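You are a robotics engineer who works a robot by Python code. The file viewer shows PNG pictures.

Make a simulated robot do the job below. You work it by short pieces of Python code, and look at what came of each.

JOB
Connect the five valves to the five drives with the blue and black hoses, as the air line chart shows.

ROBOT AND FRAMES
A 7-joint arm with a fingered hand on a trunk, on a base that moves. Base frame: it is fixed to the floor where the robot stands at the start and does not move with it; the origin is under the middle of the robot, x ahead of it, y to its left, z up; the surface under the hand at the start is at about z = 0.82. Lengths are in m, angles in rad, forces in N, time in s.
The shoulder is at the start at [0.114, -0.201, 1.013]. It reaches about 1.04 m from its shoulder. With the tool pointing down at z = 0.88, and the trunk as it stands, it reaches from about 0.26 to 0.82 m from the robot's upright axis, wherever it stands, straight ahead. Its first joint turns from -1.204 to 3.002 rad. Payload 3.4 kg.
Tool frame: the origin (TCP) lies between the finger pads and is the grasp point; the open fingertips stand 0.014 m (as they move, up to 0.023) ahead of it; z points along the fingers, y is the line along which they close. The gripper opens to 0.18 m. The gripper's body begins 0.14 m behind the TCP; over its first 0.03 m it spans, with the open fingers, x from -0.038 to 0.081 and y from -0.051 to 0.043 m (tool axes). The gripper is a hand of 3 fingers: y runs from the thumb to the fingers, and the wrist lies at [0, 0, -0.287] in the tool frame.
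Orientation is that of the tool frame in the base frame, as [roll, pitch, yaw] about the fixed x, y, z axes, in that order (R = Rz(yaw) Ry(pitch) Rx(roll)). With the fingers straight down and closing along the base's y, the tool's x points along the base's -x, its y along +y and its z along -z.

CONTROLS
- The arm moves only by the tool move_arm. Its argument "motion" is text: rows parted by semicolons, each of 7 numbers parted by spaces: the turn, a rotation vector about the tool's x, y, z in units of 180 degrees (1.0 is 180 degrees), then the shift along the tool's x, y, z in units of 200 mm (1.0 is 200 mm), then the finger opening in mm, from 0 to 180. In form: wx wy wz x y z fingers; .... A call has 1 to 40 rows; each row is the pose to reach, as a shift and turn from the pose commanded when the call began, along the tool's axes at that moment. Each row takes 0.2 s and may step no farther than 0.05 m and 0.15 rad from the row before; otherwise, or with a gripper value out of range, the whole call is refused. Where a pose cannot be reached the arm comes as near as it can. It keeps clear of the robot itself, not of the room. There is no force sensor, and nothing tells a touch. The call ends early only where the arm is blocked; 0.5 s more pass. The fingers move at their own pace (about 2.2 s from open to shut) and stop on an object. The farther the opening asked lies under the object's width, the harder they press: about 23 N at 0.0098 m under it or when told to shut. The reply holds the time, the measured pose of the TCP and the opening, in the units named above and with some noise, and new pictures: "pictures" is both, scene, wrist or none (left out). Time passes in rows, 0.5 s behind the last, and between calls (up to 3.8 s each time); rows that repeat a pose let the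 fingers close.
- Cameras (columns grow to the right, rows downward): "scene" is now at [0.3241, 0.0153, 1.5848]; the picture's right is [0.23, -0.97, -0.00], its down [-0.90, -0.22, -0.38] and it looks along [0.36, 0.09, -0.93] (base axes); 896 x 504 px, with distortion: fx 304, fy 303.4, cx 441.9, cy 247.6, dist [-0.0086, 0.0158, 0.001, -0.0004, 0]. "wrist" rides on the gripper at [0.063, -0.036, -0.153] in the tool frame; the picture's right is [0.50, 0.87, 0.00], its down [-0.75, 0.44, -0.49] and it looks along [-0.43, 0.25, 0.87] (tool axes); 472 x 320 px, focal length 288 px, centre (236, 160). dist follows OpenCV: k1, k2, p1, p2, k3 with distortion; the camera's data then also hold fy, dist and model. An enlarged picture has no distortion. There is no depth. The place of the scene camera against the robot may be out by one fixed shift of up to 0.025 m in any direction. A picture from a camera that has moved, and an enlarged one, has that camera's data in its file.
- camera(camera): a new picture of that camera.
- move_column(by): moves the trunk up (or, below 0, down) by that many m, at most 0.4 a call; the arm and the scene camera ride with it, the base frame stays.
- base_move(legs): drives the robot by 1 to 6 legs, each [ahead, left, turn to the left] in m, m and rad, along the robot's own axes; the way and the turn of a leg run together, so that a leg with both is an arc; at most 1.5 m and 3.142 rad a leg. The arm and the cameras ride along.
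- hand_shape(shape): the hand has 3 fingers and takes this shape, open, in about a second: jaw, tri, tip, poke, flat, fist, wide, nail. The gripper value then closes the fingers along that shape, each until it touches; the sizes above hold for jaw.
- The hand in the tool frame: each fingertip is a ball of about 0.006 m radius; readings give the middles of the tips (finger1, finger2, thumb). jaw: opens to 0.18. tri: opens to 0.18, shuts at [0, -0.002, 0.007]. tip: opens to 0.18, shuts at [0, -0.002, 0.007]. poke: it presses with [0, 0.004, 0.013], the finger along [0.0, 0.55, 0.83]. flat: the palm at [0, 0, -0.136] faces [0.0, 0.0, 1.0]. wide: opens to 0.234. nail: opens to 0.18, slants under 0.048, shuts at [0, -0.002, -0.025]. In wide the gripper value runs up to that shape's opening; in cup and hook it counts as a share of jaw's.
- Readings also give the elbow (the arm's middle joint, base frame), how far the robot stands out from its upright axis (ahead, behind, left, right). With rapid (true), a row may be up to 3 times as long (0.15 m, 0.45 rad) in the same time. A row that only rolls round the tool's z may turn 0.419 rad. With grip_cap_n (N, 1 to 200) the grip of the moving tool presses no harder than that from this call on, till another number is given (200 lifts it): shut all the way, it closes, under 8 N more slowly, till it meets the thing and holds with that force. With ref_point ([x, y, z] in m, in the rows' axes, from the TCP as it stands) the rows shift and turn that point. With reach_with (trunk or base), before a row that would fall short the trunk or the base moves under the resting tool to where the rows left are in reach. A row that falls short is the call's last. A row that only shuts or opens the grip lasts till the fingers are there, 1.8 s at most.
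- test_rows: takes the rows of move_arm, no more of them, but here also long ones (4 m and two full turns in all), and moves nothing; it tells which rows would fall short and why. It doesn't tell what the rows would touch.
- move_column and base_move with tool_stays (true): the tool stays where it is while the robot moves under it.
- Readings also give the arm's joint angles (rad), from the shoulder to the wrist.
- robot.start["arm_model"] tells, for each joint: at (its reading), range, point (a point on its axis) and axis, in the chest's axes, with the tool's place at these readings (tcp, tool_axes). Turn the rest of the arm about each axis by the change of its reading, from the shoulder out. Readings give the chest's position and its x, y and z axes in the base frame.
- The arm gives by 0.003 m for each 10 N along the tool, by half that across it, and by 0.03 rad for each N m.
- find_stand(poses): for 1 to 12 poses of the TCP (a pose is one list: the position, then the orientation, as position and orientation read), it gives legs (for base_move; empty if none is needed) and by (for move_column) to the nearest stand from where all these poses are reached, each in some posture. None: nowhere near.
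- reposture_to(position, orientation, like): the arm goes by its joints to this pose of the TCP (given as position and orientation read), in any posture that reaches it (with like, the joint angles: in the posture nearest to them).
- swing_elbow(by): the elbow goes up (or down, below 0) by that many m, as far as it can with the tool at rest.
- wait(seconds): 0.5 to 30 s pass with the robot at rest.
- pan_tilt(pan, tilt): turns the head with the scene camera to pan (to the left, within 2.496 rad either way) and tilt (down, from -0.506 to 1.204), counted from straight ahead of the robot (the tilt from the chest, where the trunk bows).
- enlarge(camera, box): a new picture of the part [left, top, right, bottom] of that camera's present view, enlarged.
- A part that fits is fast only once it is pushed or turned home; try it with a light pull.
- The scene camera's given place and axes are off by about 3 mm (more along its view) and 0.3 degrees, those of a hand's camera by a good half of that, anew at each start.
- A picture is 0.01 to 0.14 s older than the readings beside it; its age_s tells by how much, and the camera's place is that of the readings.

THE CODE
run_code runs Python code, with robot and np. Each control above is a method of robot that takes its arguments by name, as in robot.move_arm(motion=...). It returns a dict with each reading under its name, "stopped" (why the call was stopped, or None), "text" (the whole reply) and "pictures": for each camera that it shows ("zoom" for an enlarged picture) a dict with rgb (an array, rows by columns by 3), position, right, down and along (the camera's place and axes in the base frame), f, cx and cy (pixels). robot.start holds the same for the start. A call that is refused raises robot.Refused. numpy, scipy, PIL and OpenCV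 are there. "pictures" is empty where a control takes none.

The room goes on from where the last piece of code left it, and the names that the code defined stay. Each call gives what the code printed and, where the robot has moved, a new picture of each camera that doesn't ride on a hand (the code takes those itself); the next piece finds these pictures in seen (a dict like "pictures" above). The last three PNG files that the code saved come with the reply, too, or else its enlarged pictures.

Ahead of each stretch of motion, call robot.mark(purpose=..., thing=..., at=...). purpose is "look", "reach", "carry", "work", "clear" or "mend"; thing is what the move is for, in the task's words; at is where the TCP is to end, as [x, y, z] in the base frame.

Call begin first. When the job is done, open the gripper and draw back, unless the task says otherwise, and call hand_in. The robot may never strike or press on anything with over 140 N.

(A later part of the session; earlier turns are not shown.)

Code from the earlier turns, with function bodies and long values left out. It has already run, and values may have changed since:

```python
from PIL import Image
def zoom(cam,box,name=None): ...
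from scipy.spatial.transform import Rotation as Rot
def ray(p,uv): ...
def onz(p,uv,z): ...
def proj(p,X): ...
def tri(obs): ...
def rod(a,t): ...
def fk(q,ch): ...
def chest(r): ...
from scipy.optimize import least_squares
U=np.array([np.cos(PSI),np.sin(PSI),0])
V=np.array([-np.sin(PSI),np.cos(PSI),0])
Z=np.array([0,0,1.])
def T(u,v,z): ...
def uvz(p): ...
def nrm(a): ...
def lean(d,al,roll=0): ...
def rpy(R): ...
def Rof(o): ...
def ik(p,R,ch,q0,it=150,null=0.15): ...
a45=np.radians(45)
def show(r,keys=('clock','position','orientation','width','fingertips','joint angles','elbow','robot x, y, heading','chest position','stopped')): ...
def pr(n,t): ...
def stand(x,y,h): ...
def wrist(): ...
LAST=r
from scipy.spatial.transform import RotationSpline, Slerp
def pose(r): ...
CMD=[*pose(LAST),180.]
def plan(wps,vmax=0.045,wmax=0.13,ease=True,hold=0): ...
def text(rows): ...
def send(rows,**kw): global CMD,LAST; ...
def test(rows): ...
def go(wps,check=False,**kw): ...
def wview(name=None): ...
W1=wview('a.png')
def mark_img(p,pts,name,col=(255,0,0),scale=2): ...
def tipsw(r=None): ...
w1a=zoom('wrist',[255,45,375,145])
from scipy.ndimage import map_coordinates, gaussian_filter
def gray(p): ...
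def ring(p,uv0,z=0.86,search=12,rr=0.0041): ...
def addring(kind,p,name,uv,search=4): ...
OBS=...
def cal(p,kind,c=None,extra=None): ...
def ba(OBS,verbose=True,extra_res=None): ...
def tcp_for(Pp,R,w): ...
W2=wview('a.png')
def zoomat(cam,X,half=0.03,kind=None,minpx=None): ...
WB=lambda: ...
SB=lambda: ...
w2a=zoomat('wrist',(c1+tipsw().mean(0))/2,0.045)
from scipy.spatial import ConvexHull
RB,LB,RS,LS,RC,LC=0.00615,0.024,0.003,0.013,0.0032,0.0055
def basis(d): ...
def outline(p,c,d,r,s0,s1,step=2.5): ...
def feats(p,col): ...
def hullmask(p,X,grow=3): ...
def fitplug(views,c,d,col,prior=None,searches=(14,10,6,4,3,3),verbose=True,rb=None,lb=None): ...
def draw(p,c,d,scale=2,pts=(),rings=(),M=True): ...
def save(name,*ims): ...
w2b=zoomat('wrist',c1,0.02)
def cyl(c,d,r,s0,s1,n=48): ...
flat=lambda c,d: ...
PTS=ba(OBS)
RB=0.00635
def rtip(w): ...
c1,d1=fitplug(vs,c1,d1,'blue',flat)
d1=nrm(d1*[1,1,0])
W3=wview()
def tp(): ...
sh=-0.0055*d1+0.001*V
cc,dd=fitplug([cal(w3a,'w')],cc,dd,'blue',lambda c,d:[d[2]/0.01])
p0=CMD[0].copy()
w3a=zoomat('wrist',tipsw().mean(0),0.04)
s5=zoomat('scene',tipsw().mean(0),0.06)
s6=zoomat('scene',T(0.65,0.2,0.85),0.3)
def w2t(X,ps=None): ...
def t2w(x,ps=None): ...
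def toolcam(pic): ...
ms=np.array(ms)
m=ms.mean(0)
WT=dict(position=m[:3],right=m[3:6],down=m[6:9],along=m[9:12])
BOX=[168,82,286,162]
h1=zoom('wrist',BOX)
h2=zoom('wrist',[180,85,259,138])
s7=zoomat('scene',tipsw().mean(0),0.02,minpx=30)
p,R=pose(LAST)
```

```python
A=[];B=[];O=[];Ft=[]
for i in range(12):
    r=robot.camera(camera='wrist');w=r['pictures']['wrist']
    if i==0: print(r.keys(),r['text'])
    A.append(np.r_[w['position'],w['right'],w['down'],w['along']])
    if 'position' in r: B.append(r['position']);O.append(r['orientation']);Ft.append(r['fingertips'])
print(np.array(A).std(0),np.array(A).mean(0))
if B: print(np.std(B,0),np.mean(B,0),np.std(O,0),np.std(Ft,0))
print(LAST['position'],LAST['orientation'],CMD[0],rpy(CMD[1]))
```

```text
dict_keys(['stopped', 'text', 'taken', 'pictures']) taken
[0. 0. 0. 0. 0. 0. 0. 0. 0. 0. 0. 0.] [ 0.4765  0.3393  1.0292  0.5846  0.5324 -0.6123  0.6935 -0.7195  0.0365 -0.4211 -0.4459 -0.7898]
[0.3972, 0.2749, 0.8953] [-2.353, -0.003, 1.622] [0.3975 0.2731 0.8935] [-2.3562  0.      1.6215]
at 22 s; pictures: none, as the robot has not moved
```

```python
MR=Rot.from_matrix(np.array([[0.5,0.8660,0],[-0.7538,0.4352,-0.4924],[-0.4264,0.2462,0.8704]]).T).as_matrix()
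MLOG=[ms[0,:3],ms[1,:3],ms[2,:3]]
def hand(w=None,log=False):
    w=w or wrist();Rc=Rot.from_matrix(np.stack([w['right'],w['down'],w['along']],1)).as_matrix();R=Rc@MR.T
    if log: MLOG.append(R.T@(w['position']-np.array(LAST['position'])))
    return w['position']-R@MP,R
MP=np.array([0.0628,-0.0364,-0.1533])
def tipsw(r=None):
    p,R=hand();return p+np.array((r or LAST)['fingertips'])@R.T
def classes(p):
    if '_cl' not in p:
        im=np.stack([gaussian_filter(p['rgb'][...,i].astype(float),0.7) for i in range(3)],-1);r,g,b=im[...,0],im[...,1],im[...,2]
        teal=((g-r)>0.2*g+1.5)&(b<1.25*g+1)&(g>12);blue=(b>1.45*g+2)&(b>1.8*r)
        p['_cl']=(im,teal.astype(float),blue.astype(float),np.log(im+14))
    return p['_cl']
def samp(I,S,order=1,cval=0): return map_coordinates(I,[S[...,1],S[...,0]],order=order,mode='constant',cval=cval)
def inhull(uv,H,grow=1.5):
    h=ConvexHull(H).equations;return (uv@h[:,:2].T+h[:,2]).max(1)<grow
def edges(p,c,d,col,sr):
    im,teal,blue,lg=classes(p);out=[];rear=(p['position']-c)@d<0
    hb=proj(p,cyl(c,d,RB,-LB/2,LB/2,24));hc=proj(p,cyl(c,d,RC,-LB/2,-LB/2-LC,24));hs=proj(p,cyl(c,d,RS,LB/2,LB/2+LS,24));hh=proj(p,cyl(c,d,.0028,-LB/2-LC,-LB/2-LC-.02,12))
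    ts=np.arange(-sr-3,sr+3.01,0.5);tm=ts[1:-1]
    for part,(r,s0,s1) in dict(body=(RB,-LB/2,LB/2),collar=(RC,-LB/2,-LB/2-LC),stem=(RS,LB/2,LB/2+LS)).items():
        if part in p.get('skip',()): continue
        P3,N=outline(p,c,d,r,s0,s1,step=2.0);uv=proj(p,P3);ok=np.ones(len(uv),bool)
        if part=='body': ok&=~inhull(uv,hc)&~inhull(uv,hh)&~inhull(uv,hs,-.5 if rear else 1.5) if not rear else ~inhull(uv,hc)&~inhull(uv,hh)
        if part=='collar': ok&=~inhull(uv,hh)&(rear|~inhull(uv,hb))
        if part=='stem' and rear: ok&=~inhull(uv,hb)
        P3,N,uv=P3[ok],N[ok],uv[ok]
        if not len(uv): continue
        S=uv[:,None,:]+ts[None,:,None]*N[:,None,:];L=np.stack([samp(lg[...,i],S,cval=np.nan) for i in range(3)],-1);tl=samp(teal,S,0,1);bl=samp(blue,S,0)
        D=np.nan_to_num(L[:,2:]-L[:,:-2])
        if part=='body':
            g=(D[...,0]+D[...,1]*.5-1.0*D[...,2]) if col=='blue' else D.mean(-1)
        else: g=np.linalg.norm(D,axis=-1)/1.7
        idx=np.arange(len(tm))+1;ins=np.clip(idx-4,0,None);ous=np.clip(idx+4,None,len(ts)-1)
        valid=(tl[:,ins]==0)&(np.abs(tm)<=sr)[None]
        sax=(P3-c)@d
        if part=='body':
            valid&=(tl[:,ous]==0)&(tl[:,idx]==0)
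            if col=='blue': valid&=(bl[:,ins]>0)&(bl[:,ous]==0)
        elif part=='stem': valid&=(tl[:,ous]==0)&(tl[:,idx]==0)&(bl[:,ins]==0)
        else: valid&=(bl[:,ins]==0)
        gw=np.where(valid,np.minimum(g,0.25+0.1*g),0)*np.exp(-0.5*(tm/(0.8*sr))**2)
        for i,j in enumerate(gw.argmax(1)):
            if gw[i,j]<0.025 or j==0 or j==len(tm)-1 or g[i,j]<max(g[i,j-1],g[i,j+1])*0.93: continue
            a_,b_,c_=g[i,j-1:j+2];o=tm[j]+np.clip(0.25*(a_-c_)/min(a_-2*b_+c_,-1e-6),-.4,.4)
            out.append((p,P3[i]-c,N[i],uv[i]+o*N[i],part,o))
    return out
def fit2(views,c,d,col,prior=None,searches=(8,6,4,3,2.5,2),verbose=True,pts=()):
    """pts: manual (view,s_along_axis,uv,sigma)"""
    c=np.array(c,float);d=nrm(d);c0,d0=c.copy(),d.copy()
    for sr in searches:
        G=[];M=[]
        for p in views:
            mmpx=np.linalg.norm(c-p['position'])/p['f']*1e3
            g=edges(p,c,d,col,max(1.5,sr*min(1,0.15/mmpx)**.7)) if sr else [];M+=g
            if len(g)>1: G.append((p,np.array([m[1] for m in g]),np.array([m[2] for m in g]),np.array([m[3] for m in g]),p.get('sig',1.0)))
        a,b=basis(d)
        def res(x):
            Rr=Rot.from_rotvec(x[3]*a+x[4]*b).as_matrix();cc=c+x[:3];dd=Rr@d;out=[]
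            fs=max(0.7,sr/4)
            for p,L,N,Tg,sg in G:
                e=((proj(p,cc+L@Rr.T)-Tg)*N).sum(1);out+=list(np.sign(e)*fs*np.sqrt(np.log1p((e/fs)**2))/sg/1.5)
            for p,s_,uv,sg in pts: out+=list((proj(p,cc+s_*dd)-uv)/sg)
            out+=list((cc-c0)/0.01)+list((dd-d0)/0.3)
            if prior: out+=list(prior(cc,dd))
            return np.array(out)
        r=least_squares(res,np.zeros(5),x_scale=[.001]*3+[.05]*2)
        c=c+r.x[:3];d=Rot.from_rotvec(r.x[3]*a+r.x[4]*b).apply(d)
    fitplug.M=M;fit2.score=sum(np.exp(-0.5*(m[5]/0.8)**2) for m in M)
    if verbose: print('fit',{k:sum(m[4]==k for m in M) for k in('body','collar','stem')},'score',round(fit2.score,1),'c',uvz(c),'d',uvz(d))
    return c,d
HP=hand(log=True);print(HP[0],LAST['position'],rpy(HP[1]))
def axd(X,c,d): e=X-c;return np.linalg.norm(e-np.outer(e@d,d),axis=1)
TW=tipsw();d0=HP[1]@nrm([0,-1,1]);c0=(TW[0]+TW[1])/2+0.006*d0
vh=[cal(h1,'w')];vsn=cal(s7,'s');vsn['sig']=1.5
def inhand(c,d):
    print('  tool c',np.round(w2t(c,HP)*1e3,1),'d',HP[1].T@d,'theta',np.degrees(np.arccos(HP[1][:,2]@d)).round(1),'tip',np.round(w2t(c+(LB/2+LS)*d,HP)*1e3,1),'dist to fingers',np.round(axd(TW,c,d)*1e3,1),'axial',np.round((TW-c)@d*1e3,1))
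pts=[(vh[0],-LB/2-LC,(686/2,505/2),2)]
ca,da=fit2(vh,c0,d0,'blue',prior=lambda c,d:(axd(TW,c,d)-.0105)/.001,searches=(0,),pts=pts+[(vh[0],LB/2+LS,(392/2,183/2),2)]);inhand(ca,da)
cb,db=fit2(vh,ca,da,'blue',searches=(5,4,3,2.5,2,2));inhand(cb,db)
cc,dd=fit2(vh+[vsn],cb,db,'blue',searches=(8,6,5,4,3,2.5,2,2));inhand(cc,dd)
save('a.png',draw(vh[0],cc,dd,pts=TW),draw(vsn,cc,dd,scale=3,pts=TW)[560:1200,1000:1700])
```

```text
[0.3968 0.2728 0.8951] [0.3972, 0.2749, 0.8953] [-2.3538 -0.0031  1.6217]
fit {'body': 0, 'collar': 0, 'stem': 0} score 0 c [0.4178 0.2259 0.8867] d [-0.9928  0.0788 -0.0902]
  tool c [ 1.9 -0.4 12.3] d [ 0.0098 -0.6386  0.7695] theta 39.7 tip [  2.2 -16.4  31.5] dist to fingers [ 8.9 12.  12. ] axial [-7.8 -8.1 -0. ]
fit {'body': 33, 'collar': 27, 'stem': 19} score 71.2 c [0.4142 0.2237 0.8812] d [-0.9949  0.0827 -0.0572]
  tool c [-0.5  1.1 18.6] d [ 0.0137 -0.6636  0.748 ] theta 41.6 tip [ -0.2 -15.5  37.3] dist to fingers [12.6 11.5 17.1] axial [-11.4 -11.7  -3.3]
fit {'body': 34, 'collar': 29, 'stem': 40} score 91.6 c [0.4146 0.2239 0.8817] d [-0.995   0.0806 -0.0596]
  tool c [-0.3  1.  17.9] d [ 0.0115 -0.6618  0.7496] theta 41.4 tip [  0.  -15.6  36.7] dist to fingers [12.1 11.4 16.6] axial [-11.1 -11.4  -3. ]
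at 22 s; pictures: a.png
```

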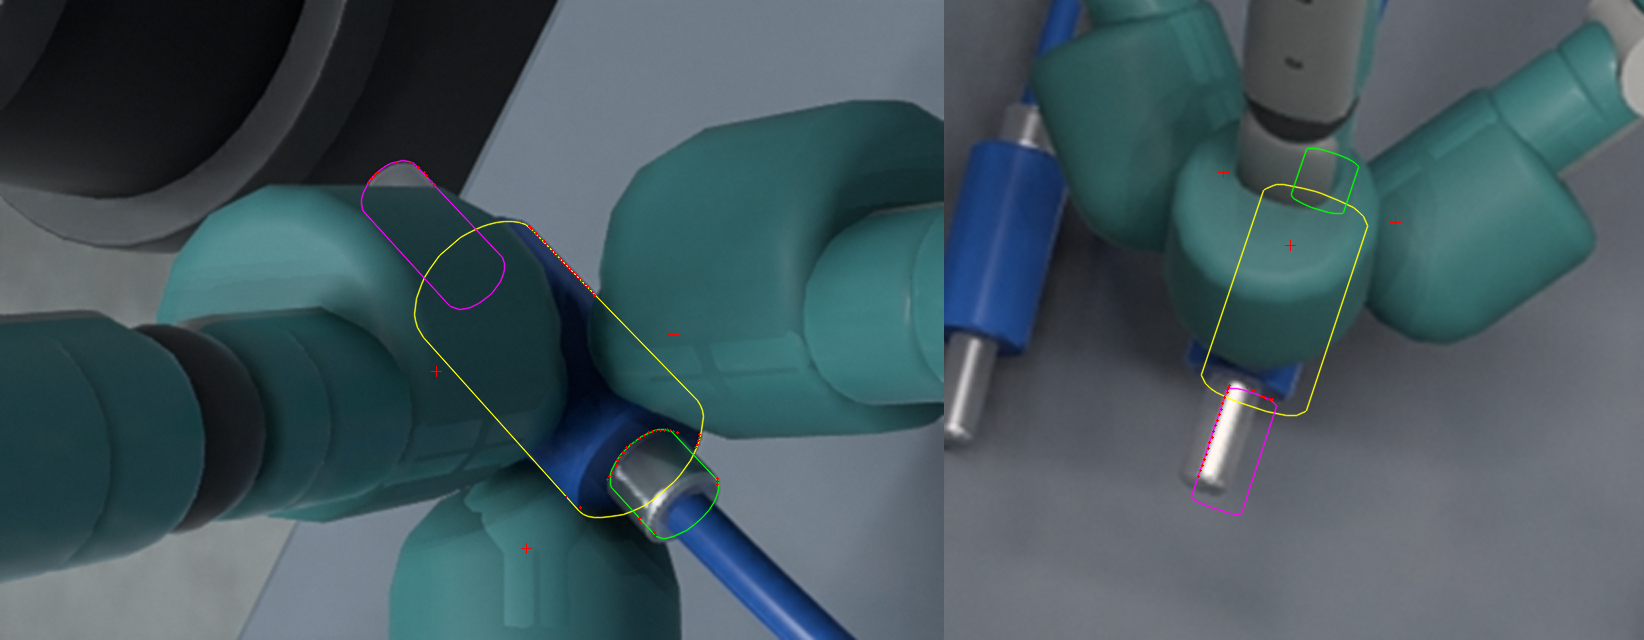

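```python
v=cal(w2b,'w');v1=cal(w1a,'w');v2=cal(w2a,'w')
def _cylc(c,d,r,s0,s1,ch0,ch1,n):
    sg=np.sign(s1-s0);out=[]
    a,b=basis(d);th=np.linspace(0,2*np.pi,n,endpoint=False);u=np.outer(np.cos(th),a)+np.outer(np.sin(th),b)
    for rr,ss in [(r-ch0,s0),(r,s0+sg*ch0),(r,s1-sg*ch1),(r-ch1,s1)]: out.append(c+ss*d+rr*u)
    return np.vstack(out)
CH=dict(b=0.0006,s=0.0007,c=0.0004)
def cyl(c,d,r,s0,s1,n=48):
    if r>0.005: return _cylc(c,d,r,s0,s1,CH['b'],CH['b'],n)
    return _cylc(c,d,r,s0,s1,0.0,CH['s'] if s1>0 else CH['c'],n)
ct,dt=fitplug([v,v1],c1,d1,'blue',flat)
LC=0.0055;RC=0.0034
ct,dt=fit2([v,v1],ct,dt,'blue',prior=flat,searches=(3,3,3))
for part in('body','collar','stem'):
    for vv in (v,v1):
        M=[m for m in edges(vv,ct,dt,'blue',4 if vv is v else 2) if m[4]==part];ax=proj(vv,ct+0.01*dt)-proj(vv,ct);ax/=np.linalg.norm(ax);mm=np.linalg.norm(ct-vv['position'])/vv['f']*1e3
        out=[]
        for nm,sel in [('front',lambda n:n@ax>.8),('rear',lambda n:n@ax<-.8),('sideA',lambda n:np.cross(ax,n)>.95),('sideB',lambda n:np.cross(ax,n)<-.95)]:
            o=[m[5]*mm for m in M if sel(m[2])];out.append((nm,len(o),round(float(np.median(o)),2) if o else None))
        print(part,round(mm,3),out)
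save('a.png',draw(v,ct,dt,scale=3))
```

```text
fit n [156, 73] rms 0.44 c [0.417  0.224  0.8245] d [-0.9977  0.0685  0.    ]
fit {'body': 232, 'collar': 67, 'stem': 55} score 262.4 c [0.417  0.224  0.8243] d [-0.9977  0.0682  0.    ]
body 0.136 [('front', 38, 0.05), ('rear', 13, 0.06), ('sideA', 41, -0.26), ('sideB', 45, -0.01)]
body 0.373 [('front', 15, 0.04), ('rear', 7, -0.15), ('sideA', 30, 0.09), ('sideB', 21, -0.13)]
collar 0.136 [('front', 16, -0.23), ('rear', 0, None), ('sideA', 6, 0.11), ('sideB', 19, 0.09)]
collar 0.373 [('front', 20, -0.08), ('rear', 0, None), ('sideA', 7, 0.13), ('sideB', 0, None)]
stem 0.136 [('front', 10, -0.31), ('rear', 0, None), ('sideA', 22, 0.0), ('sideB', 0, None)]
stem 0.373 [('front', 11, 0.18), ('rear', 0, None), ('sideA', 16, 0.05), ('sideB', 3, -0.69)]
at 22 s; pictures: a.png
```

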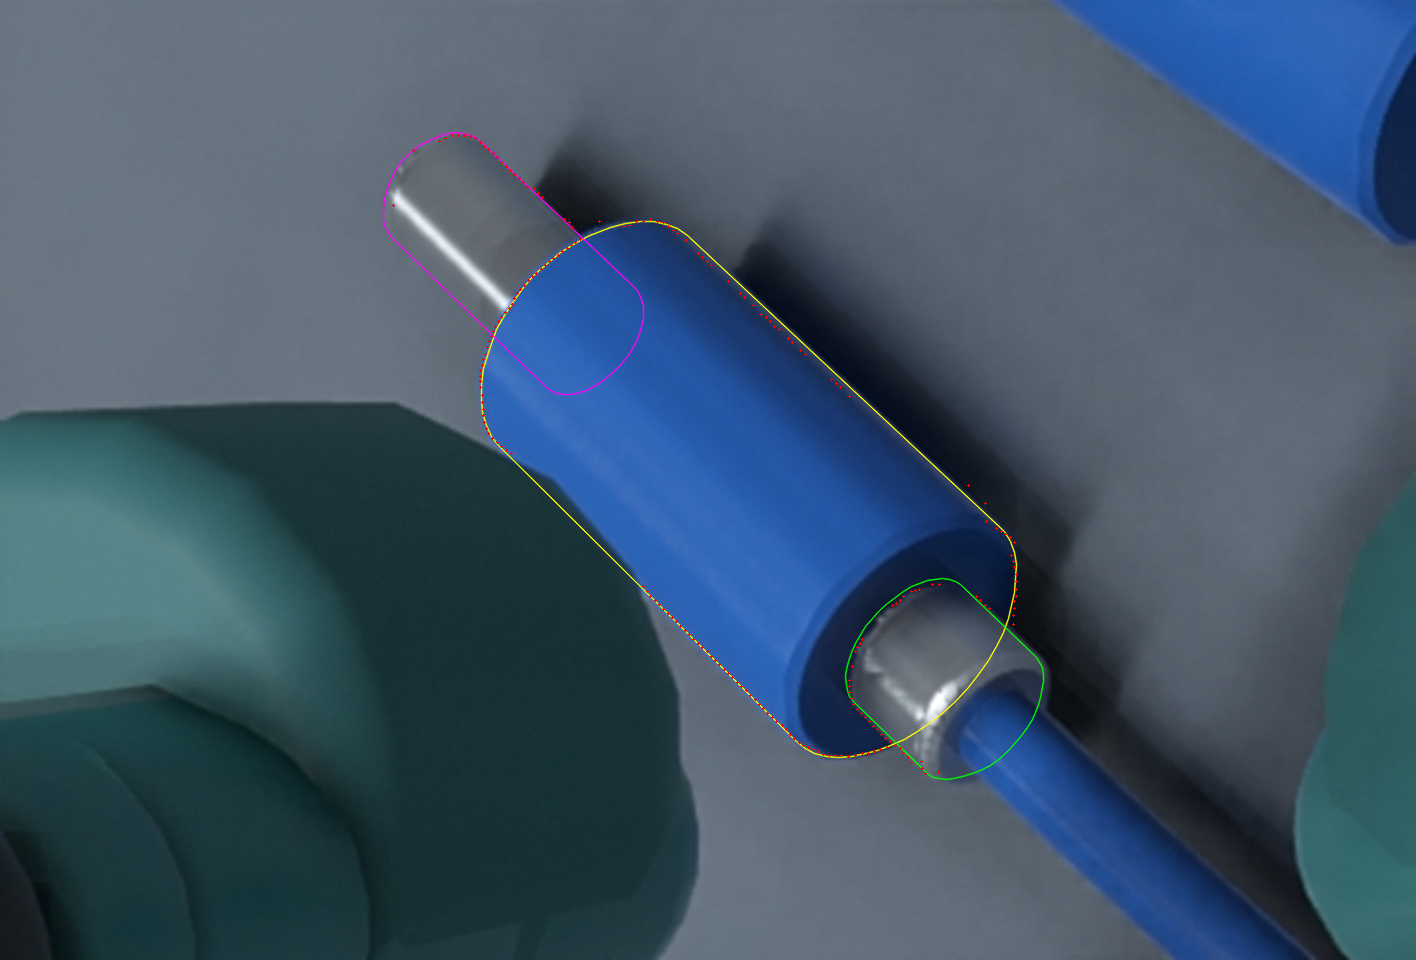

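```python
RB,RC,LC,LS=0.0063,0.00345,0.006,0.013
def cyl(c,d,r,s0,s1,n=48):
    if r>0.005: return _cylc(c,d,r,s0,s1,CH['b'],CH['b'],n)
    return _cylc(c,d,r,s0,s1,0.0 if s1>0 else 0.0004,CH['s'] if s1>0 else CH['c'],n)
pts=[(vh[0],-LB/2-LC,(686/2,505/2),2),(vh[0],LB/2+LS,(392/2,183/2),2),(vsn,LB/2+LS,(421,347),1)]
ca,da=fit2(vh,c0,d0,'blue',searches=(0,),pts=pts);inhand(ca,da)
cc,dd=fit2(vh+[vsn],ca,da,'blue',searches=(4,3,2.5,2,2),pts=pts[2:]);inhand(cc,dd)
save('a.png',draw(vh[0],cc,dd,pts=TW),draw(vsn,cc,dd,scale=3,pts=TW)[560:1200,1000:1700])
cb,db=fit2(vh,cc,dd,'blue',searches=(3,2.5,2,2));inhand(cb,db)
```

```text
fit {'body': 0, 'collar': 0, 'stem': 0} score 0 c [0.4163 0.2254 0.8848] d [-0.993   0.0749 -0.091 ]
  tool c [ 1.3 -0.1 14.6] d [ 0.0059 -0.6379  0.7701] theta 39.6 tip [  1.5 -16.   33.9] dist to fingers [ 9.5 11.7 13.6] axial [-9.4 -9.6 -1.6]
fit {'body': 38, 'collar': 50, 'stem': 63} score 130.1 c [0.4164 0.2249 0.8848] d [-0.9941  0.0812 -0.0725]
  tool c [ 0.9 -0.  14.6] d [ 0.0121 -0.6521  0.7581] theta 40.7 tip [  1.2 -16.3  33.5] dist to fingers [10.1 11.3 13.7] axial [-9.2 -9.6 -1.3]
fit {'body': 33, 'collar': 49, 'stem': 24} score 98.9 c [0.4163 0.2249 0.8848] d [-0.9941  0.0808 -0.0727]
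  tool c [ 0.9 -0.  14.6] d [ 0.0118 -0.652   0.7582] theta 40.7 tip [  1.2 -16.3  33.5] dist to fingers [10.1 11.3 13.7] axial [-9.2 -9.6 -1.3]
at 22 s; pictures: a.png
```

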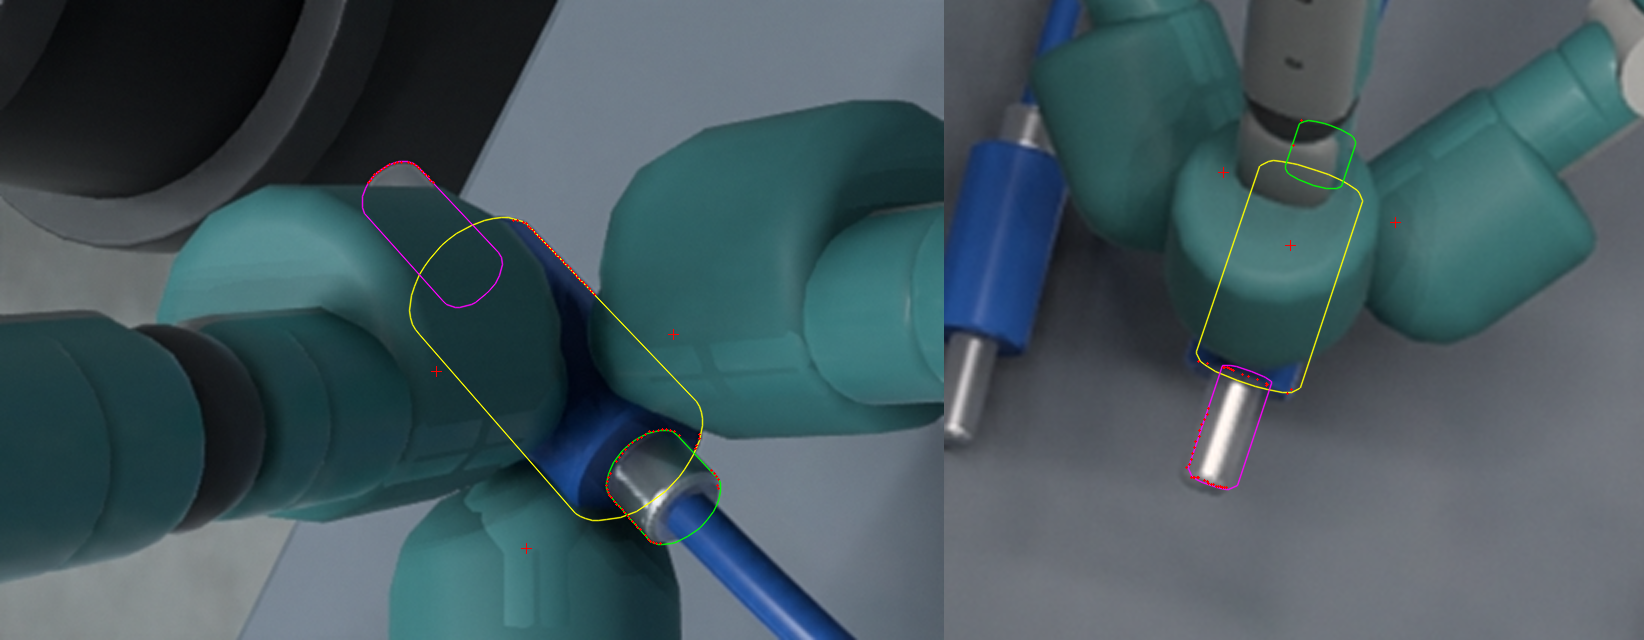

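```python
def dirv(deg): a=np.radians(deg);return np.cos(a)*U+np.sin(a)*V
def Rins(dt,side):
    """tool orientation with the plug (dt, tool axes) straight down and the hand on the horizontal side `side`"""
    dt=nrm(dt);h=-Z-(-Z@dt)*dt;h=nrm(h)
    return np.stack([-Z,side,np.cross(-Z,side)],1)@np.stack([dt,h,np.cross(dt,h)],1).T
def mix(Ra,Rb,t): return Slerp([0,1],Rot.from_matrix([Ra,Rb]))(t).as_matrix()
def armcheck(rows,every=3):
    q=np.array(LAST['joint angles']);ch=chest(LAST)
    for i,(p,R,w) in enumerate(rows):
        q,e,m=ik(p,R,ch,q,it=40,null=0.05)
        if i%every==0 or i==len(rows)-1:
            P=fk(q,ch)[2];print('  ',i,'tcp',np.round(uvz(p),2),'wrist',np.round(uvz(P[5]),2),'elbow',np.round(uvz(P[3]),2),np.round(q,1),round(e,3),round(m,2))
TIPt=w2t(cc+(LB/2+LS)*dd,HP);Dt=HP[1].T@dd
Ri=Rins(Dt,dirv(130));port=PTS['C1']
ph=port+0.015*Z-Ri@TIPt
wp=[(T(0.40,0.215,1.0),mix(CMD[1],Ri,0.5),13),(ph+0.045*Z+T(-0.02,0.025,0),mix(CMD[1],Ri,0.92),13),(ph,Ri,13)]
rows=plan(wp,vmax=0.035);armcheck(rows);test(rows)
```

```text
0 tcp [0.42 0.22 0.91] wrist [0.61 0.21 1.12] elbow [ 0.49 -0.13  1.2 ] [ 1.8  0.3 -1.7  1.7  2.4 -1.5  1.5] 0.0 0.48
   3 tcp [0.4  0.22 0.97] wrist [0.52 0.23 1.24] elbow [ 0.47 -0.13  1.3 ] [ 2.   0.3 -1.6  2.   2.3 -1.4  1.9] 0.0 0.51
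   6 tcp [0.4  0.21 1.  ] wrist [0.43 0.25 1.28] elbow [ 0.43 -0.1   1.37] [ 2.3  0.2 -1.7  2.2  2.2 -1.4  2.3] 0.0 0.36
   9 tcp [0.42 0.18 0.99] wrist [0.37 0.27 1.26] elbow [ 0.4  -0.06  1.42] [ 2.4  0.1 -1.8  2.3  2.1 -1.4  2.6] 0.0 0.24
   12 tcp [0.46 0.14 0.95] wrist [0.35 0.27 1.18] elbow [0.38 0.   1.44] [ 2.5 -0.1 -2.   2.4  1.9 -1.3  2.9] 0.0 0.08
   14 tcp [0.48 0.12 0.92] wrist [0.36 0.26 1.14] elbow [0.36 0.05 1.44] [ 2.5 -0.2 -2.1  2.4  1.8 -1.2  3. ] 0.007 0.0
15 rows: every row is in reach
fingertips at the last pose, as now bent (base frame): [[0.468, 0.18, 0.917], [0.455, 0.165, 0.917], [0.455, 0.178, 0.912]]
at 22 s; pictures: scene
```

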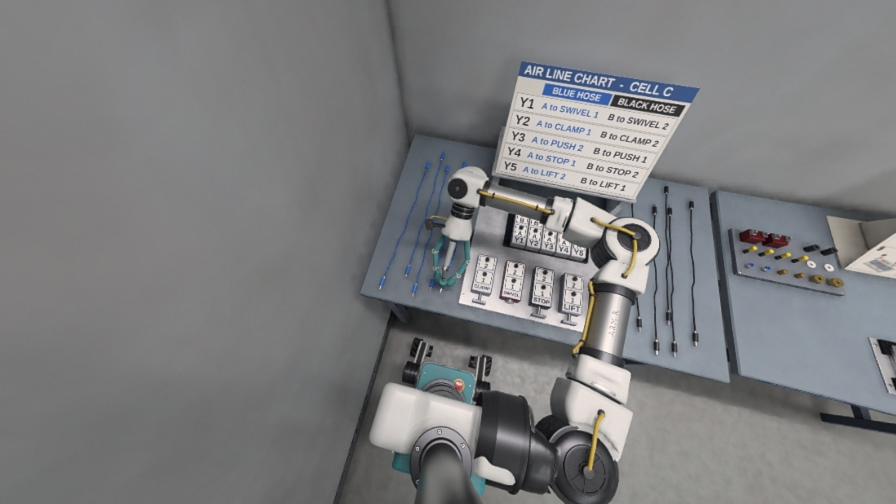

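```python
Ri=Rins(Dt,dirv(-100));ph=port+0.015*Z-Ri@TIPt
wp=[(T(0.41,0.20,1.0),mix(CMD[1],Ri,0.45),13),(ph+0.045*Z+T(-0.02,0.02,0),mix(CMD[1],Ri,0.92),13),(ph,Ri,13)]
rows=plan(wp,vmax=0.035);armcheck(rows);test(rows)
```

```text
0 tcp [0.42 0.22 0.91] wrist [0.62 0.21 1.12] elbow [ 0.49 -0.13  1.19] [ 1.7  0.3 -1.7  1.7  2.4 -1.6  1.4] 0.0 0.45
   3 tcp [0.41 0.22 0.97] wrist [0.56 0.2  1.22] elbow [ 0.48 -0.16  1.24] [ 1.9  0.4 -1.6  1.9  2.3 -1.5  1.3] 0.0 0.51
   6 tcp [0.41 0.2  1.  ] wrist [0.5  0.16 1.27] elbow [ 0.46 -0.2   1.27] [ 2.   0.5 -1.5  2.2  2.2 -1.4  1.2] 0.0 0.35
   9 tcp [0.42 0.18 1.  ] wrist [0.45 0.11 1.27] elbow [ 0.43 -0.26  1.26] [ 2.   0.6 -1.5  2.4  2.  -1.3  1. ] 0.0 0.12
   12 tcp [0.44 0.15 0.98] wrist [0.45 0.03 1.25] elbow [ 0.37 -0.33  1.22] [ 1.9  0.9 -1.5  2.5  1.8 -1.2  0.6] 0.022 0.0
   15 tcp [0.47 0.12 0.95] wrist [ 0.47 -0.07  1.18] elbow [ 0.29 -0.4   1.17] [ 1.7  1.2 -1.6  2.5  1.6 -0.9  0.1] 0.053 0.0
   17 tcp [0.48 0.1  0.92] wrist [ 0.47 -0.09  1.14] elbow [ 0.28 -0.41  1.15] [ 1.6  1.2 -1.6  2.5  1.5 -0.8 -0.1] 0.033 0.0
18 rows: would fall short: row 15, 16, 17, 18 (row 15: joint 3, 4 at its end (1 is at the shoulder); short by 0.006 m and 0.035 rad; another posture of the arm reaches the last pose; with reach_with the robot looks for a place from which the rows are in reach)
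fingertips at the last pose, as now bent (base frame): [[0.455, 0.168, 0.917], [0.475, 0.167, 0.917], [0.465, 0.159, 0.912]]
at 22 s; pictures: scene
```

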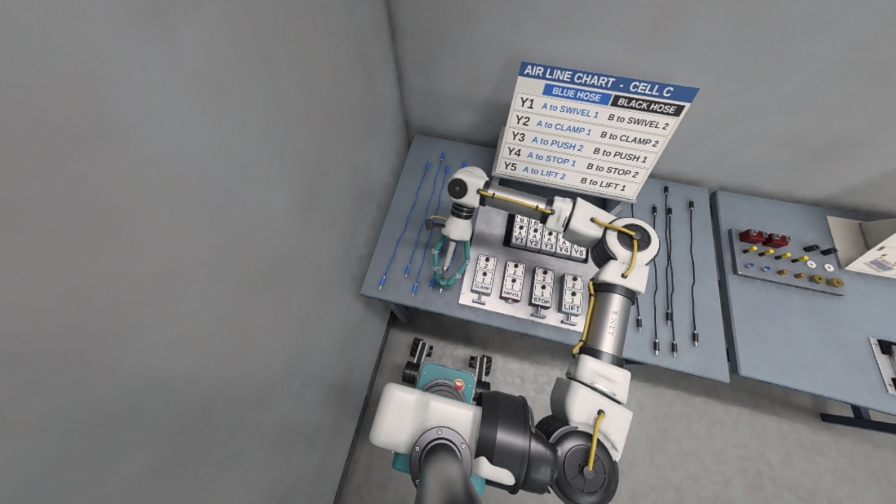

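```python
Ri=Rins(Dt,dirv(-70));ph=port+0.015*Z-Ri@TIPt
wp=[(T(0.42,0.20,1.0),mix(CMD[1],Ri,0.35),13),(ph+0.045*Z+T(-0.015,0.025,0),mix(CMD[1],Ri,0.88),13),(ph,Ri,13)]
rows=plan(wp,vmax=0.035);armcheck(rows);t=test(rows)
if 'every row' in t:
    r=send(rows)
    HP=hand(log=True);TW=tipsw();print(uvz(HP[0]),uvz(CMD[0]))
    h1=zoom('wrist',[150,62,298,162]);vh=[cal(h1,'w')]
    cc,dd=fit2(vh,t2w(TIPt-(LB/2+LS)*Dt,HP),HP[1]@Dt,'blue',searches=(6,4,3,2.5,2,2));inhand(cc,dd)
    save('a.png',draw(vh[0],cc,dd,rings=[port]))
    s7=zoomat('scene',port,0.05);save('b.png',draw(cal(s7,'s'),cc,dd,scale=1,rings=[port]))
    s6=zoomat('scene',T(0.62,0.15,0.85),0.25);Image.fromarray(s6['rgb']).save('c.png')
```

```text
0 tcp [0.43 0.22 0.91] wrist [0.62 0.21 1.12] elbow [ 0.49 -0.13  1.19] [ 1.7  0.3 -1.7  1.7  2.4 -1.6  1.4] 0.0 0.44
   3 tcp [0.42 0.21 0.97] wrist [0.59 0.2  1.21] elbow [ 0.48 -0.16  1.23] [ 1.8  0.3 -1.5  1.9  2.4 -1.6  1.2] 0.0 0.44
   6 tcp [0.42 0.2  1.  ] wrist [0.55 0.17 1.25] elbow [ 0.46 -0.19  1.24] [ 1.9  0.4 -1.5  2.   2.3 -1.5  0.9] 0.0 0.49
   9 tcp [0.43 0.18 1.  ] wrist [0.52 0.12 1.26] elbow [ 0.45 -0.24  1.24] [ 1.9  0.6 -1.4  2.2  2.2 -1.4  0.6] 0.0 0.35
   12 tcp [0.44 0.16 0.99] wrist [0.52 0.06 1.25] elbow [ 0.42 -0.29  1.21] [ 1.8  0.7 -1.4  2.3  2.1 -1.3  0.3] 0.0 0.26
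   15 tcp [0.47 0.14 0.97] wrist [ 0.53 -0.    1.21] elbow [ 0.38 -0.34  1.18] [ 1.7  0.9 -1.4  2.3  2.  -1.3 -0.2] 0.0 0.22
   18 tcp [0.48 0.11 0.93] wrist [ 0.55 -0.06  1.15] elbow [ 0.34 -0.37  1.14] [ 1.5  1.  -1.4  2.2  2.  -1.2 -0.7] 0.0 0.26
   19 tcp [0.49 0.1  0.92] wrist [ 0.55 -0.07  1.14] elbow [ 0.34 -0.37  1.13] [ 1.5  1.  -1.4  2.2  2.  -1.1 -0.8] 0.0 0.28
20 rows: every row is in reach
fingertips at the last pose, as now bent (base frame): [[0.458, 0.164, 0.917], [0.476, 0.173, 0.917], [0.471, 0.16, 0.912]]
t 26.2 uvz [0.486  0.1052 0.9202] err mm [-0.6  0.6  1.2] rot [-0.    -0.003 -0.006] w 0.0122 q [1.33, 1.009, -1.175, 2.257, 1.962, -1.229, -0.766] tips [[0.0113, 0.0064, 0.0074], [-0.012, 0.0073, 0.0068], [0.0005, -0.0125, 0.0074]]
[0.4863 0.1058 0.9196] [0.4865 0.1045 0.919 ]
fit {'body': 3, 'collar': 16, 'stem': 0} score 15.9 c [0.4855 0.1138 0.9076] d [ 0.2196  0.011  -0.9755]
  tool c [-1.8 -1.9 14.2] d [-0.194  -0.6878  0.6995] theta 45.6 tip [ -6.7 -19.1  31.7] dist to fingers [10.9 12.3 12.6] axial [-13.   -9.5   2.1]
at 26 s; pictures: scene, a.png, b.png, c.png
```

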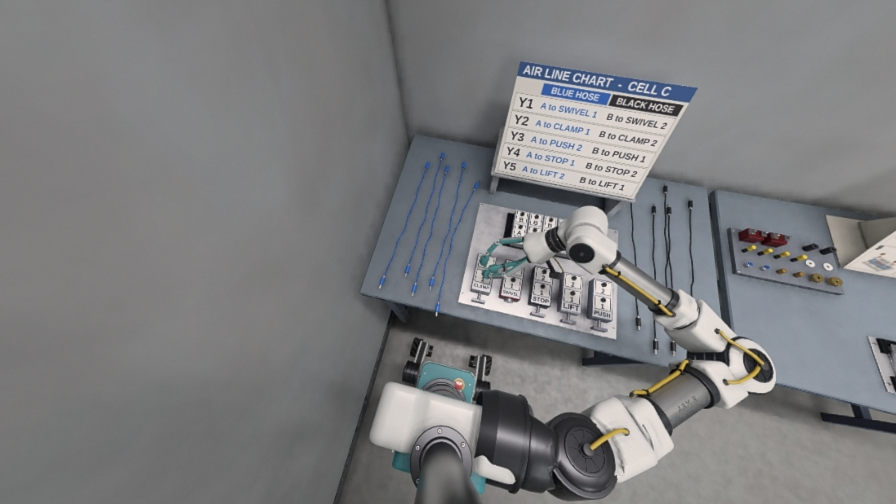

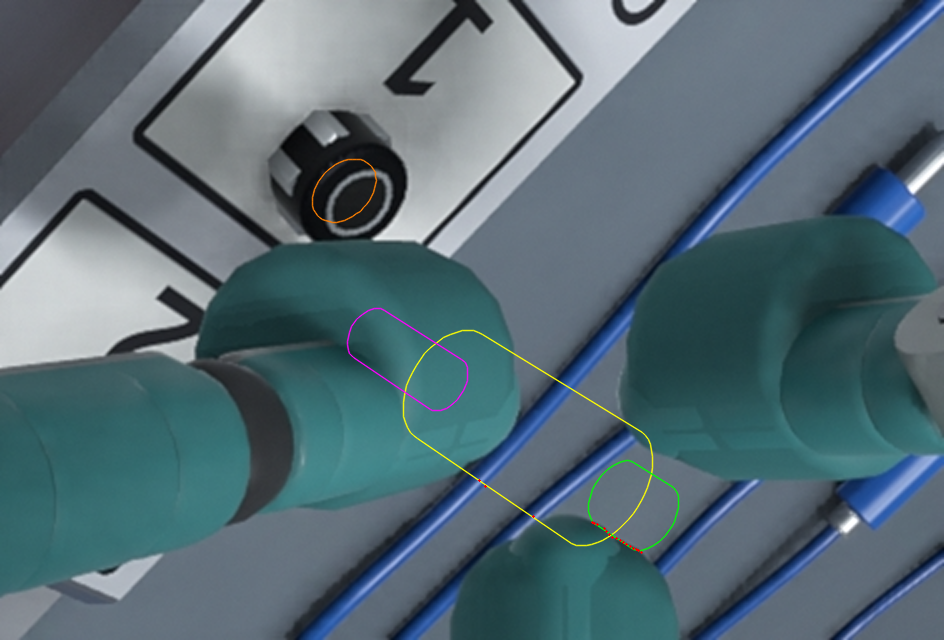

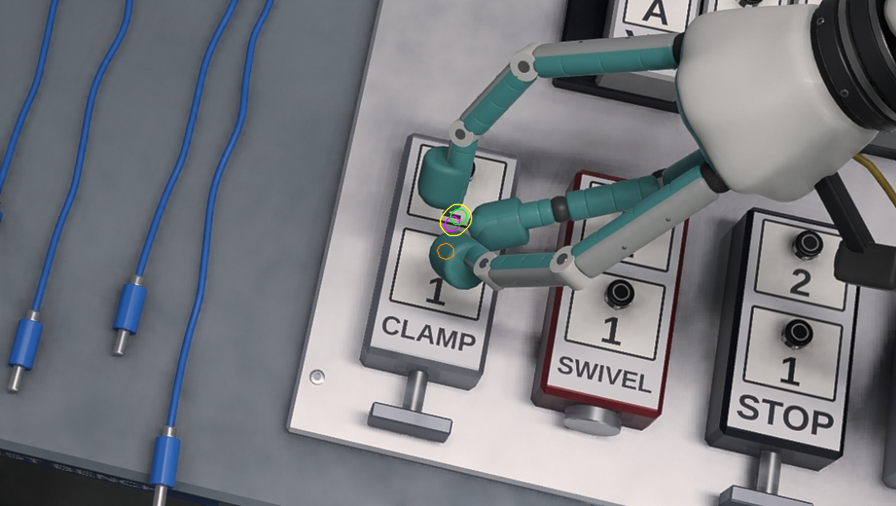

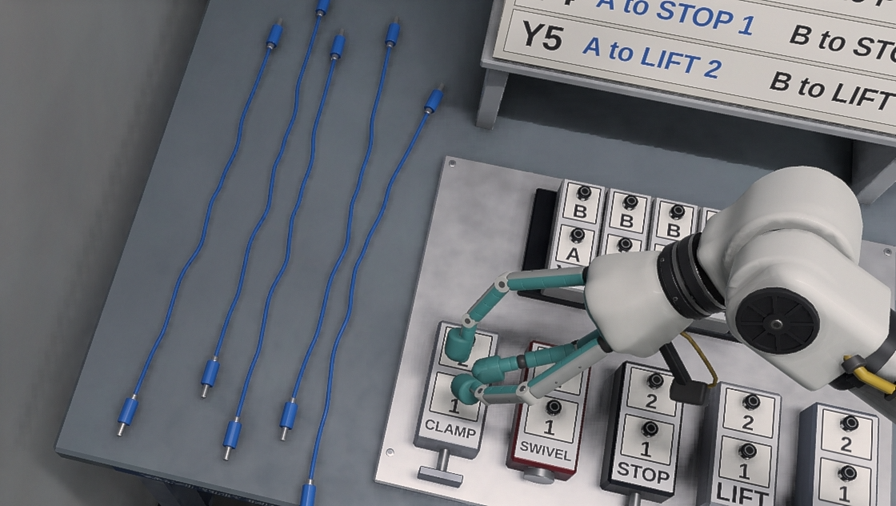

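```python
S3=SB()
e1=zoom('scene',[400,280,490,331],'a.png');e1c=cal(e1,'s')
Image.fromarray(e1['rgb']).save('a.png')
W4=wview('b.png')
addring('w',h1,'C1',(179,101),search=5)
print(uvz(onz(cal(h1,'w'),OBS[-1][3],0.868)),uvz(onz(cal(h1,'w'),OBS[-1][3],0.870)))
```

```text
C1 [179.4 101.8] 0.96 66 | [0.4824 0.1163 0.868 ] [0.4823 0.1141 0.87  ]
at 26 s; pictures: a.png, b.png
```

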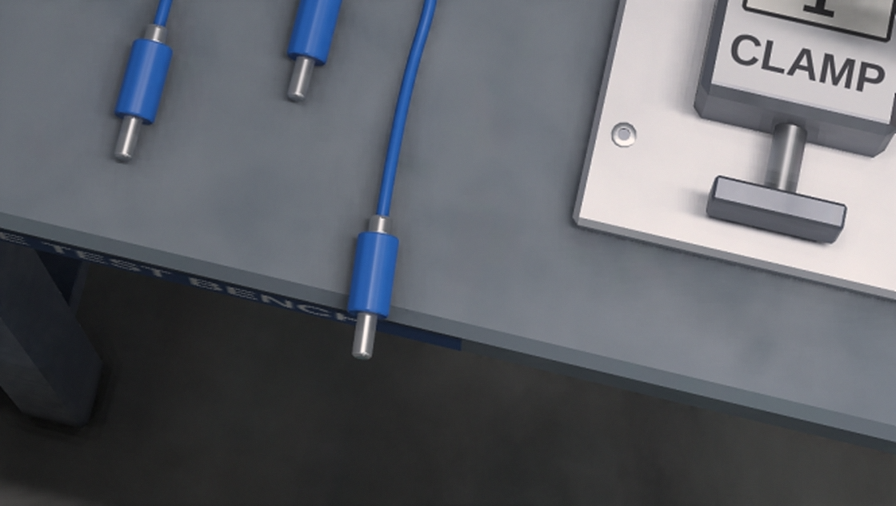

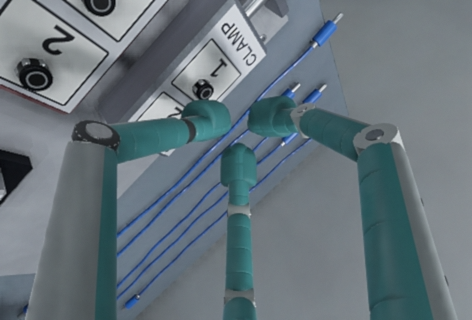

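```python
def addport(cam,name,half=0.02,search=14):
    z=zoomat(cam,PTS[name],half);uv=proj(cal(z,cam[0]),PTS[name]);addring(cam[0],z,name,uv.round(),search=search);return z
zA=addport('wrist','W2',search=22)
for n in ['W1','S1','S2','L1','L2','P1','P2']: addport('scene',n,search=8)
e2=zoomat('wrist',T(0.345,0.215,0.826),0.04)
PTS=ba(OBS)
c1=onz(cal(e1,'s'),(374,274),0.8265);d1=nrm(onz(cal(e1,'s'),(363,350),0.8265)-c1)
c1,d1=fitplug([cal(e2,'w'),cal(e1,'s')],c1,d1,'blue',flat)
print('edge',[uvz(onz(cal(e1,'s'),uv,0.82)) for uv in [(20,218),(300,283),(600,356),(880,423)]])
save('a.png',draw(cal(e2,'w'),c1,d1),draw(cal(zA,'w'),None,None,rings=[PTS['W2']]))
```

```text
W2 [136.8 174.5] 0.99 67 | W1 [446.3 255.2] 0.97 58 | S1 [447.7 253.1] 0.96 57 | S2 [449.  254.4] 0.97 54 | L1 [449.2 251.7] 0.96 59 | L2 [447.4 257.2] 0.98 65 | P1 [449.2 257.8] 0.96 65 | P2 [449.1 255.2] 0.94 65 | 
rms 0.3433054212994155 scene [-0.0102  0.0043  0.0142  0.001  -0.0038 -0.0051] wrist [-0.001   0.0007 -0.0027 -0.0005  0.0007 -0.0016] sd [0.0022 0.0034 0.0037 0.0034 0.0022 0.0024 0.0007 0.0015 0.0016 0.0016 0.0018 0.0026]
[[-0.   0.1  0.1 -0.6 -0.2  0.2]
 [ 0.   0.1 -0.  -1.   0.1 -0.2]
 [-0.  -0.1 -0.   0.5 -0.1 -0.1]
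 [ 0.  -0.1 -0.   0.6  0.1  0. ]
 [ 0.   0.2  0.  -0.5  0.2 -0.8]
 [ 0.3 -0.3  0.3  0.5  0.3  0.4]
 [-0.3  0.1 -0.2 -0.2 -0.3  0.1]
 [-0.1 -0.1 -0.2  0.1 -0.1  0. ]
 [ 0.  -0.   0.   0.3 -0.  -0.1]]
C1 [0.483  0.1131 0.87  ] [0.0013 0.0009 0.0013]
C2 [0.5298 0.1136 0.8701] [0.0014 0.0009 0.0013]
L1 [ 0.4848 -0.1505  0.8701] [0.0016 0.0017 0.0014]
L2 [ 0.5319 -0.1502  0.8701] [0.0017 0.0017 0.0014]
P1 [ 0.4854 -0.2385  0.8701] [0.0018 0.002  0.0014]
P2 [ 0.5325 -0.238   0.8701] [0.0018 0.002  0.0014]
S1 [ 0.4843 -0.0627  0.87  ] [0.0015 0.0014 0.0014]
S2 [ 0.5313 -0.0623  0.87  ] [0.0015 0.0014 0.0014]
W1 [0.4835 0.0253 0.8702] [0.0014 0.0011 0.0013]
W2 [0.5305 0.0257 0.8701] [0.0014 0.0011 0.0013]
Y1A [0.6597 0.0305 0.8764] [0.0029 0.001  0.0057]
Y1B [0.7079 0.0309 0.8764] [0.0031 0.0011 0.0057]
Y2A [ 0.66   -0.0155  0.8764] [0.0029 0.0011 0.0057]
Y2B [ 0.7082 -0.0152  0.8764] [0.0032 0.0011 0.0057]
Y3A [ 0.6604 -0.0617  0.8764] [0.003  0.0012 0.0057]
Y3B [ 0.7085 -0.0613  0.8764] [0.0033 0.0013 0.0057]
Y4A [ 0.6606 -0.1078  0.8764] [0.0031 0.0014 0.0057]
Y4B [ 0.7089 -0.1073  0.8764] [0.0033 0.0015 0.0057]
Y5A [ 0.661  -0.1538  0.8764] [0.0032 0.0016 0.0057]
Y5B [ 0.7091 -0.1535  0.8764] [0.0034 0.0017 0.0057]
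bn1 [0.4175 0.2245 0.8275] [0.0012 0.0008 0.0019]
bn1tip [0.3934 0.2259 0.8261] [0.0013 0.0008 0.0022]
bn2 [0.4296 0.2563 0.8275] [0.0013 0.0008 0.002 ]
bn3 [0.398  0.3111 0.8275] [0.0013 0.0009 0.002 ]
bn3tip [0.374  0.3104 0.8283] [0.0013 0.0008 0.0021]
bn4 [0.4519 0.3484 0.8275] [0.0014 0.001  0.002 ]
screw [0.4166 0.1615 0.8284] [0.0013 0.0008 0.0014]
screw2 [0.7381 0.1646 0.8269] [0.004  0.0016 0.0074]
fit n [112, 99] rms 0.62 c [0.3564 0.2267 0.8249] d [-0.9948 -0.1016  0.    ]
edge [array([0.3481, 0.3371, 0.82  ]), array([0.3493, 0.248 , 0.82  ]), array([0.3497, 0.1541, 0.82  ]), array([0.3503, 0.0681, 0.82  ])]
at 26 s; pictures: a.png
```

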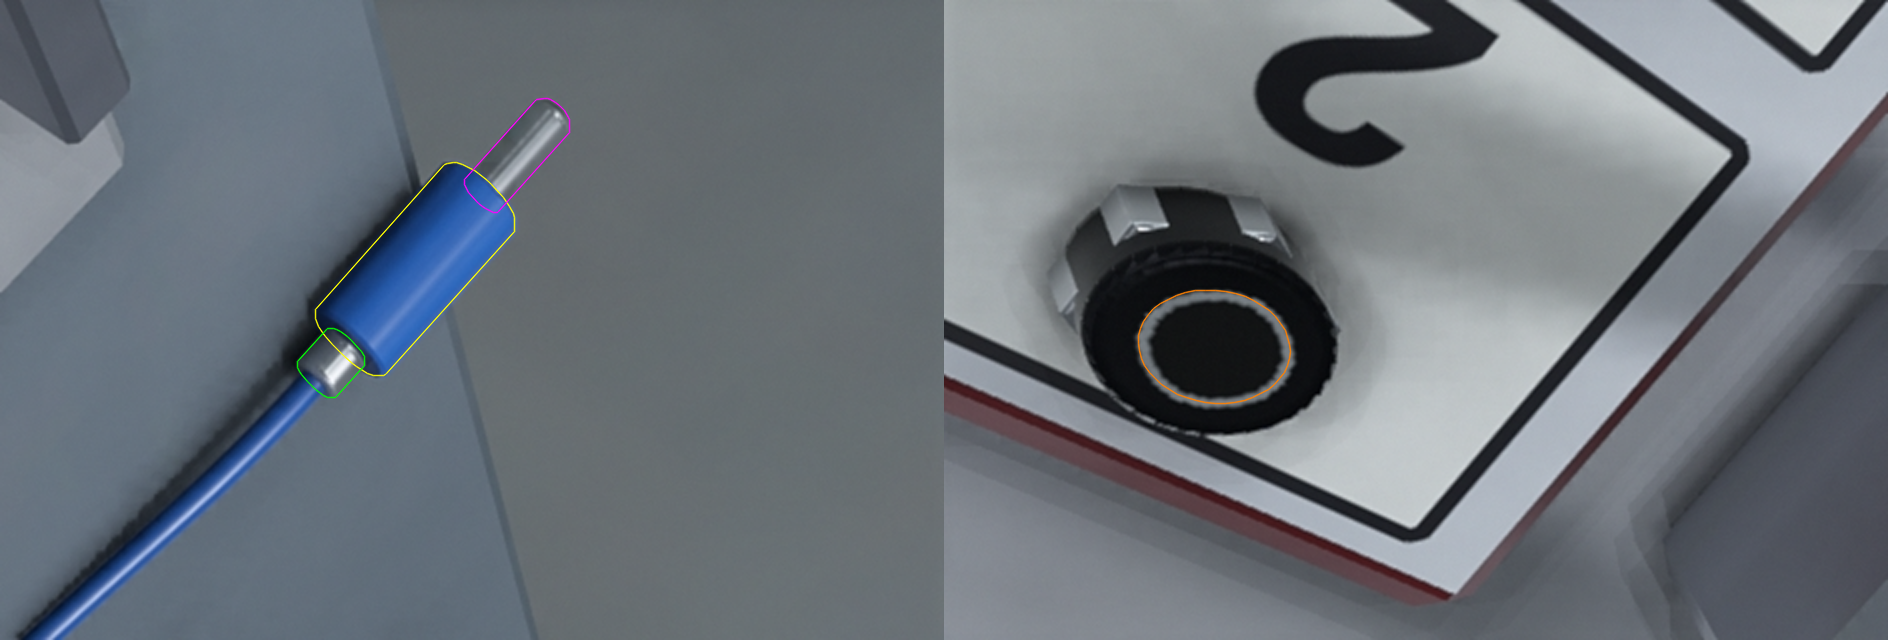

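```python
ZF=0.8250   # commanded height of the lower fingertips' middles when they rest on the bench
def pinch_pose(c,d,al=a45,back=0.005,w=16,z=ZF):
    d=nrm([d[0],d[1],0]);R=lean(d,al);P=np.array(c)-back*d;P[2]=z
    return tcp_for(P,R,w),R
robot.mark(purpose='mend',thing='blue hose',at=[float(x) for x in c1])
pp,Rg=pinch_pose(c1,d1,back=0.004)
wp=[(T(0.45,0.17,0.95),mix(CMD[1],Rg,0.45),20),(pp-0.02*Rg[:,2]+0.025*Z,Rg,23),(pp+0.004*Z,Rg,23)]
rows=plan(wp,vmax=0.035)+[(pp+0.0005*Z,Rg,22)];armcheck(rows,4);t=test(rows)
if 'every row' in t:
    r=send(rows);tp();HP=hand(log=True);print('hand',uvz(HP[0]),'cmd',uvz(CMD[0]))
    w=zoomat('wrist',c1,0.03);c1,d1=fitplug([cal(w,'w')],c1,d1,'blue',flat);save('a.png',draw(cal(w,'w'),c1,d1,pts=tipsw()))
```

```text
0 tcp [0.48 0.11 0.92] wrist [ 0.55 -0.06  1.15] elbow [ 0.34 -0.36  1.11] [ 1.4  1.  -1.2  2.2  2.  -1.2 -0.7] 0.0 0.26
   4 tcp [0.47 0.14 0.95] wrist [0.53 0.03 1.2 ] elbow [ 0.41 -0.31  1.15] [ 1.6  0.8 -1.3  2.3  1.9 -1.4  0. ] 0.0 0.26
   8 tcp [0.45 0.17 0.95] wrist [0.54 0.12 1.22] elbow [ 0.45 -0.23  1.21] [ 1.8  0.5 -1.5  2.1  2.1 -1.4  0.5] 0.0 0.38
   12 tcp [0.42 0.2  0.93] wrist [0.56 0.2  1.18] elbow [ 0.48 -0.15  1.24] [ 1.9  0.3 -1.6  1.9  2.2 -1.5  0.9] 0.0 0.52
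   16 tcp [0.38 0.23 0.89] wrist [0.57 0.25 1.1 ] elbow [ 0.49 -0.1   1.2 ] [ 1.8  0.2 -1.7  1.8  2.4 -1.5  1.3] 0.0 0.49
   20 tcp [0.36 0.23 0.84] wrist [0.56 0.25 1.04] elbow [ 0.49 -0.09  1.15] [ 1.6  0.2 -1.8  1.8  2.3 -1.5  1.4] 0.0 0.52
21 rows: every row is in reach
fingertips at the last pose, as now bent (base frame): [[0.326, 0.28, 0.826], [0.332, 0.258, 0.826], [0.317, 0.267, 0.84]]
t 31.0 uvz [0.3621 0.2291 0.8372] err mm [1.6 2.2 1.7] rot [ 0.001 -0.002  0.001] w 0.0218 q [1.611, 0.19, -1.723, 1.792, 2.262, -1.511, 1.424] tips [[0.0151, 0.007, 0.0071], [-0.0146, 0.0073, 0.0073], [0.0001, -0.0186, 0.0078]]
   tips uvz [[359.7, 243.1, 827.1], [362.9, 213.6, 826.8], [342.8, 226.2, 844.7]]
hand [0.3614 0.2281 0.8371] cmd [0.3603 0.2271 0.8355]
fit n [112] rms 0.51 c [0.3587 0.2275 0.8297] d [-0.995  -0.0997 -0.    ]
at 31 s; pictures: scene, a.png
```

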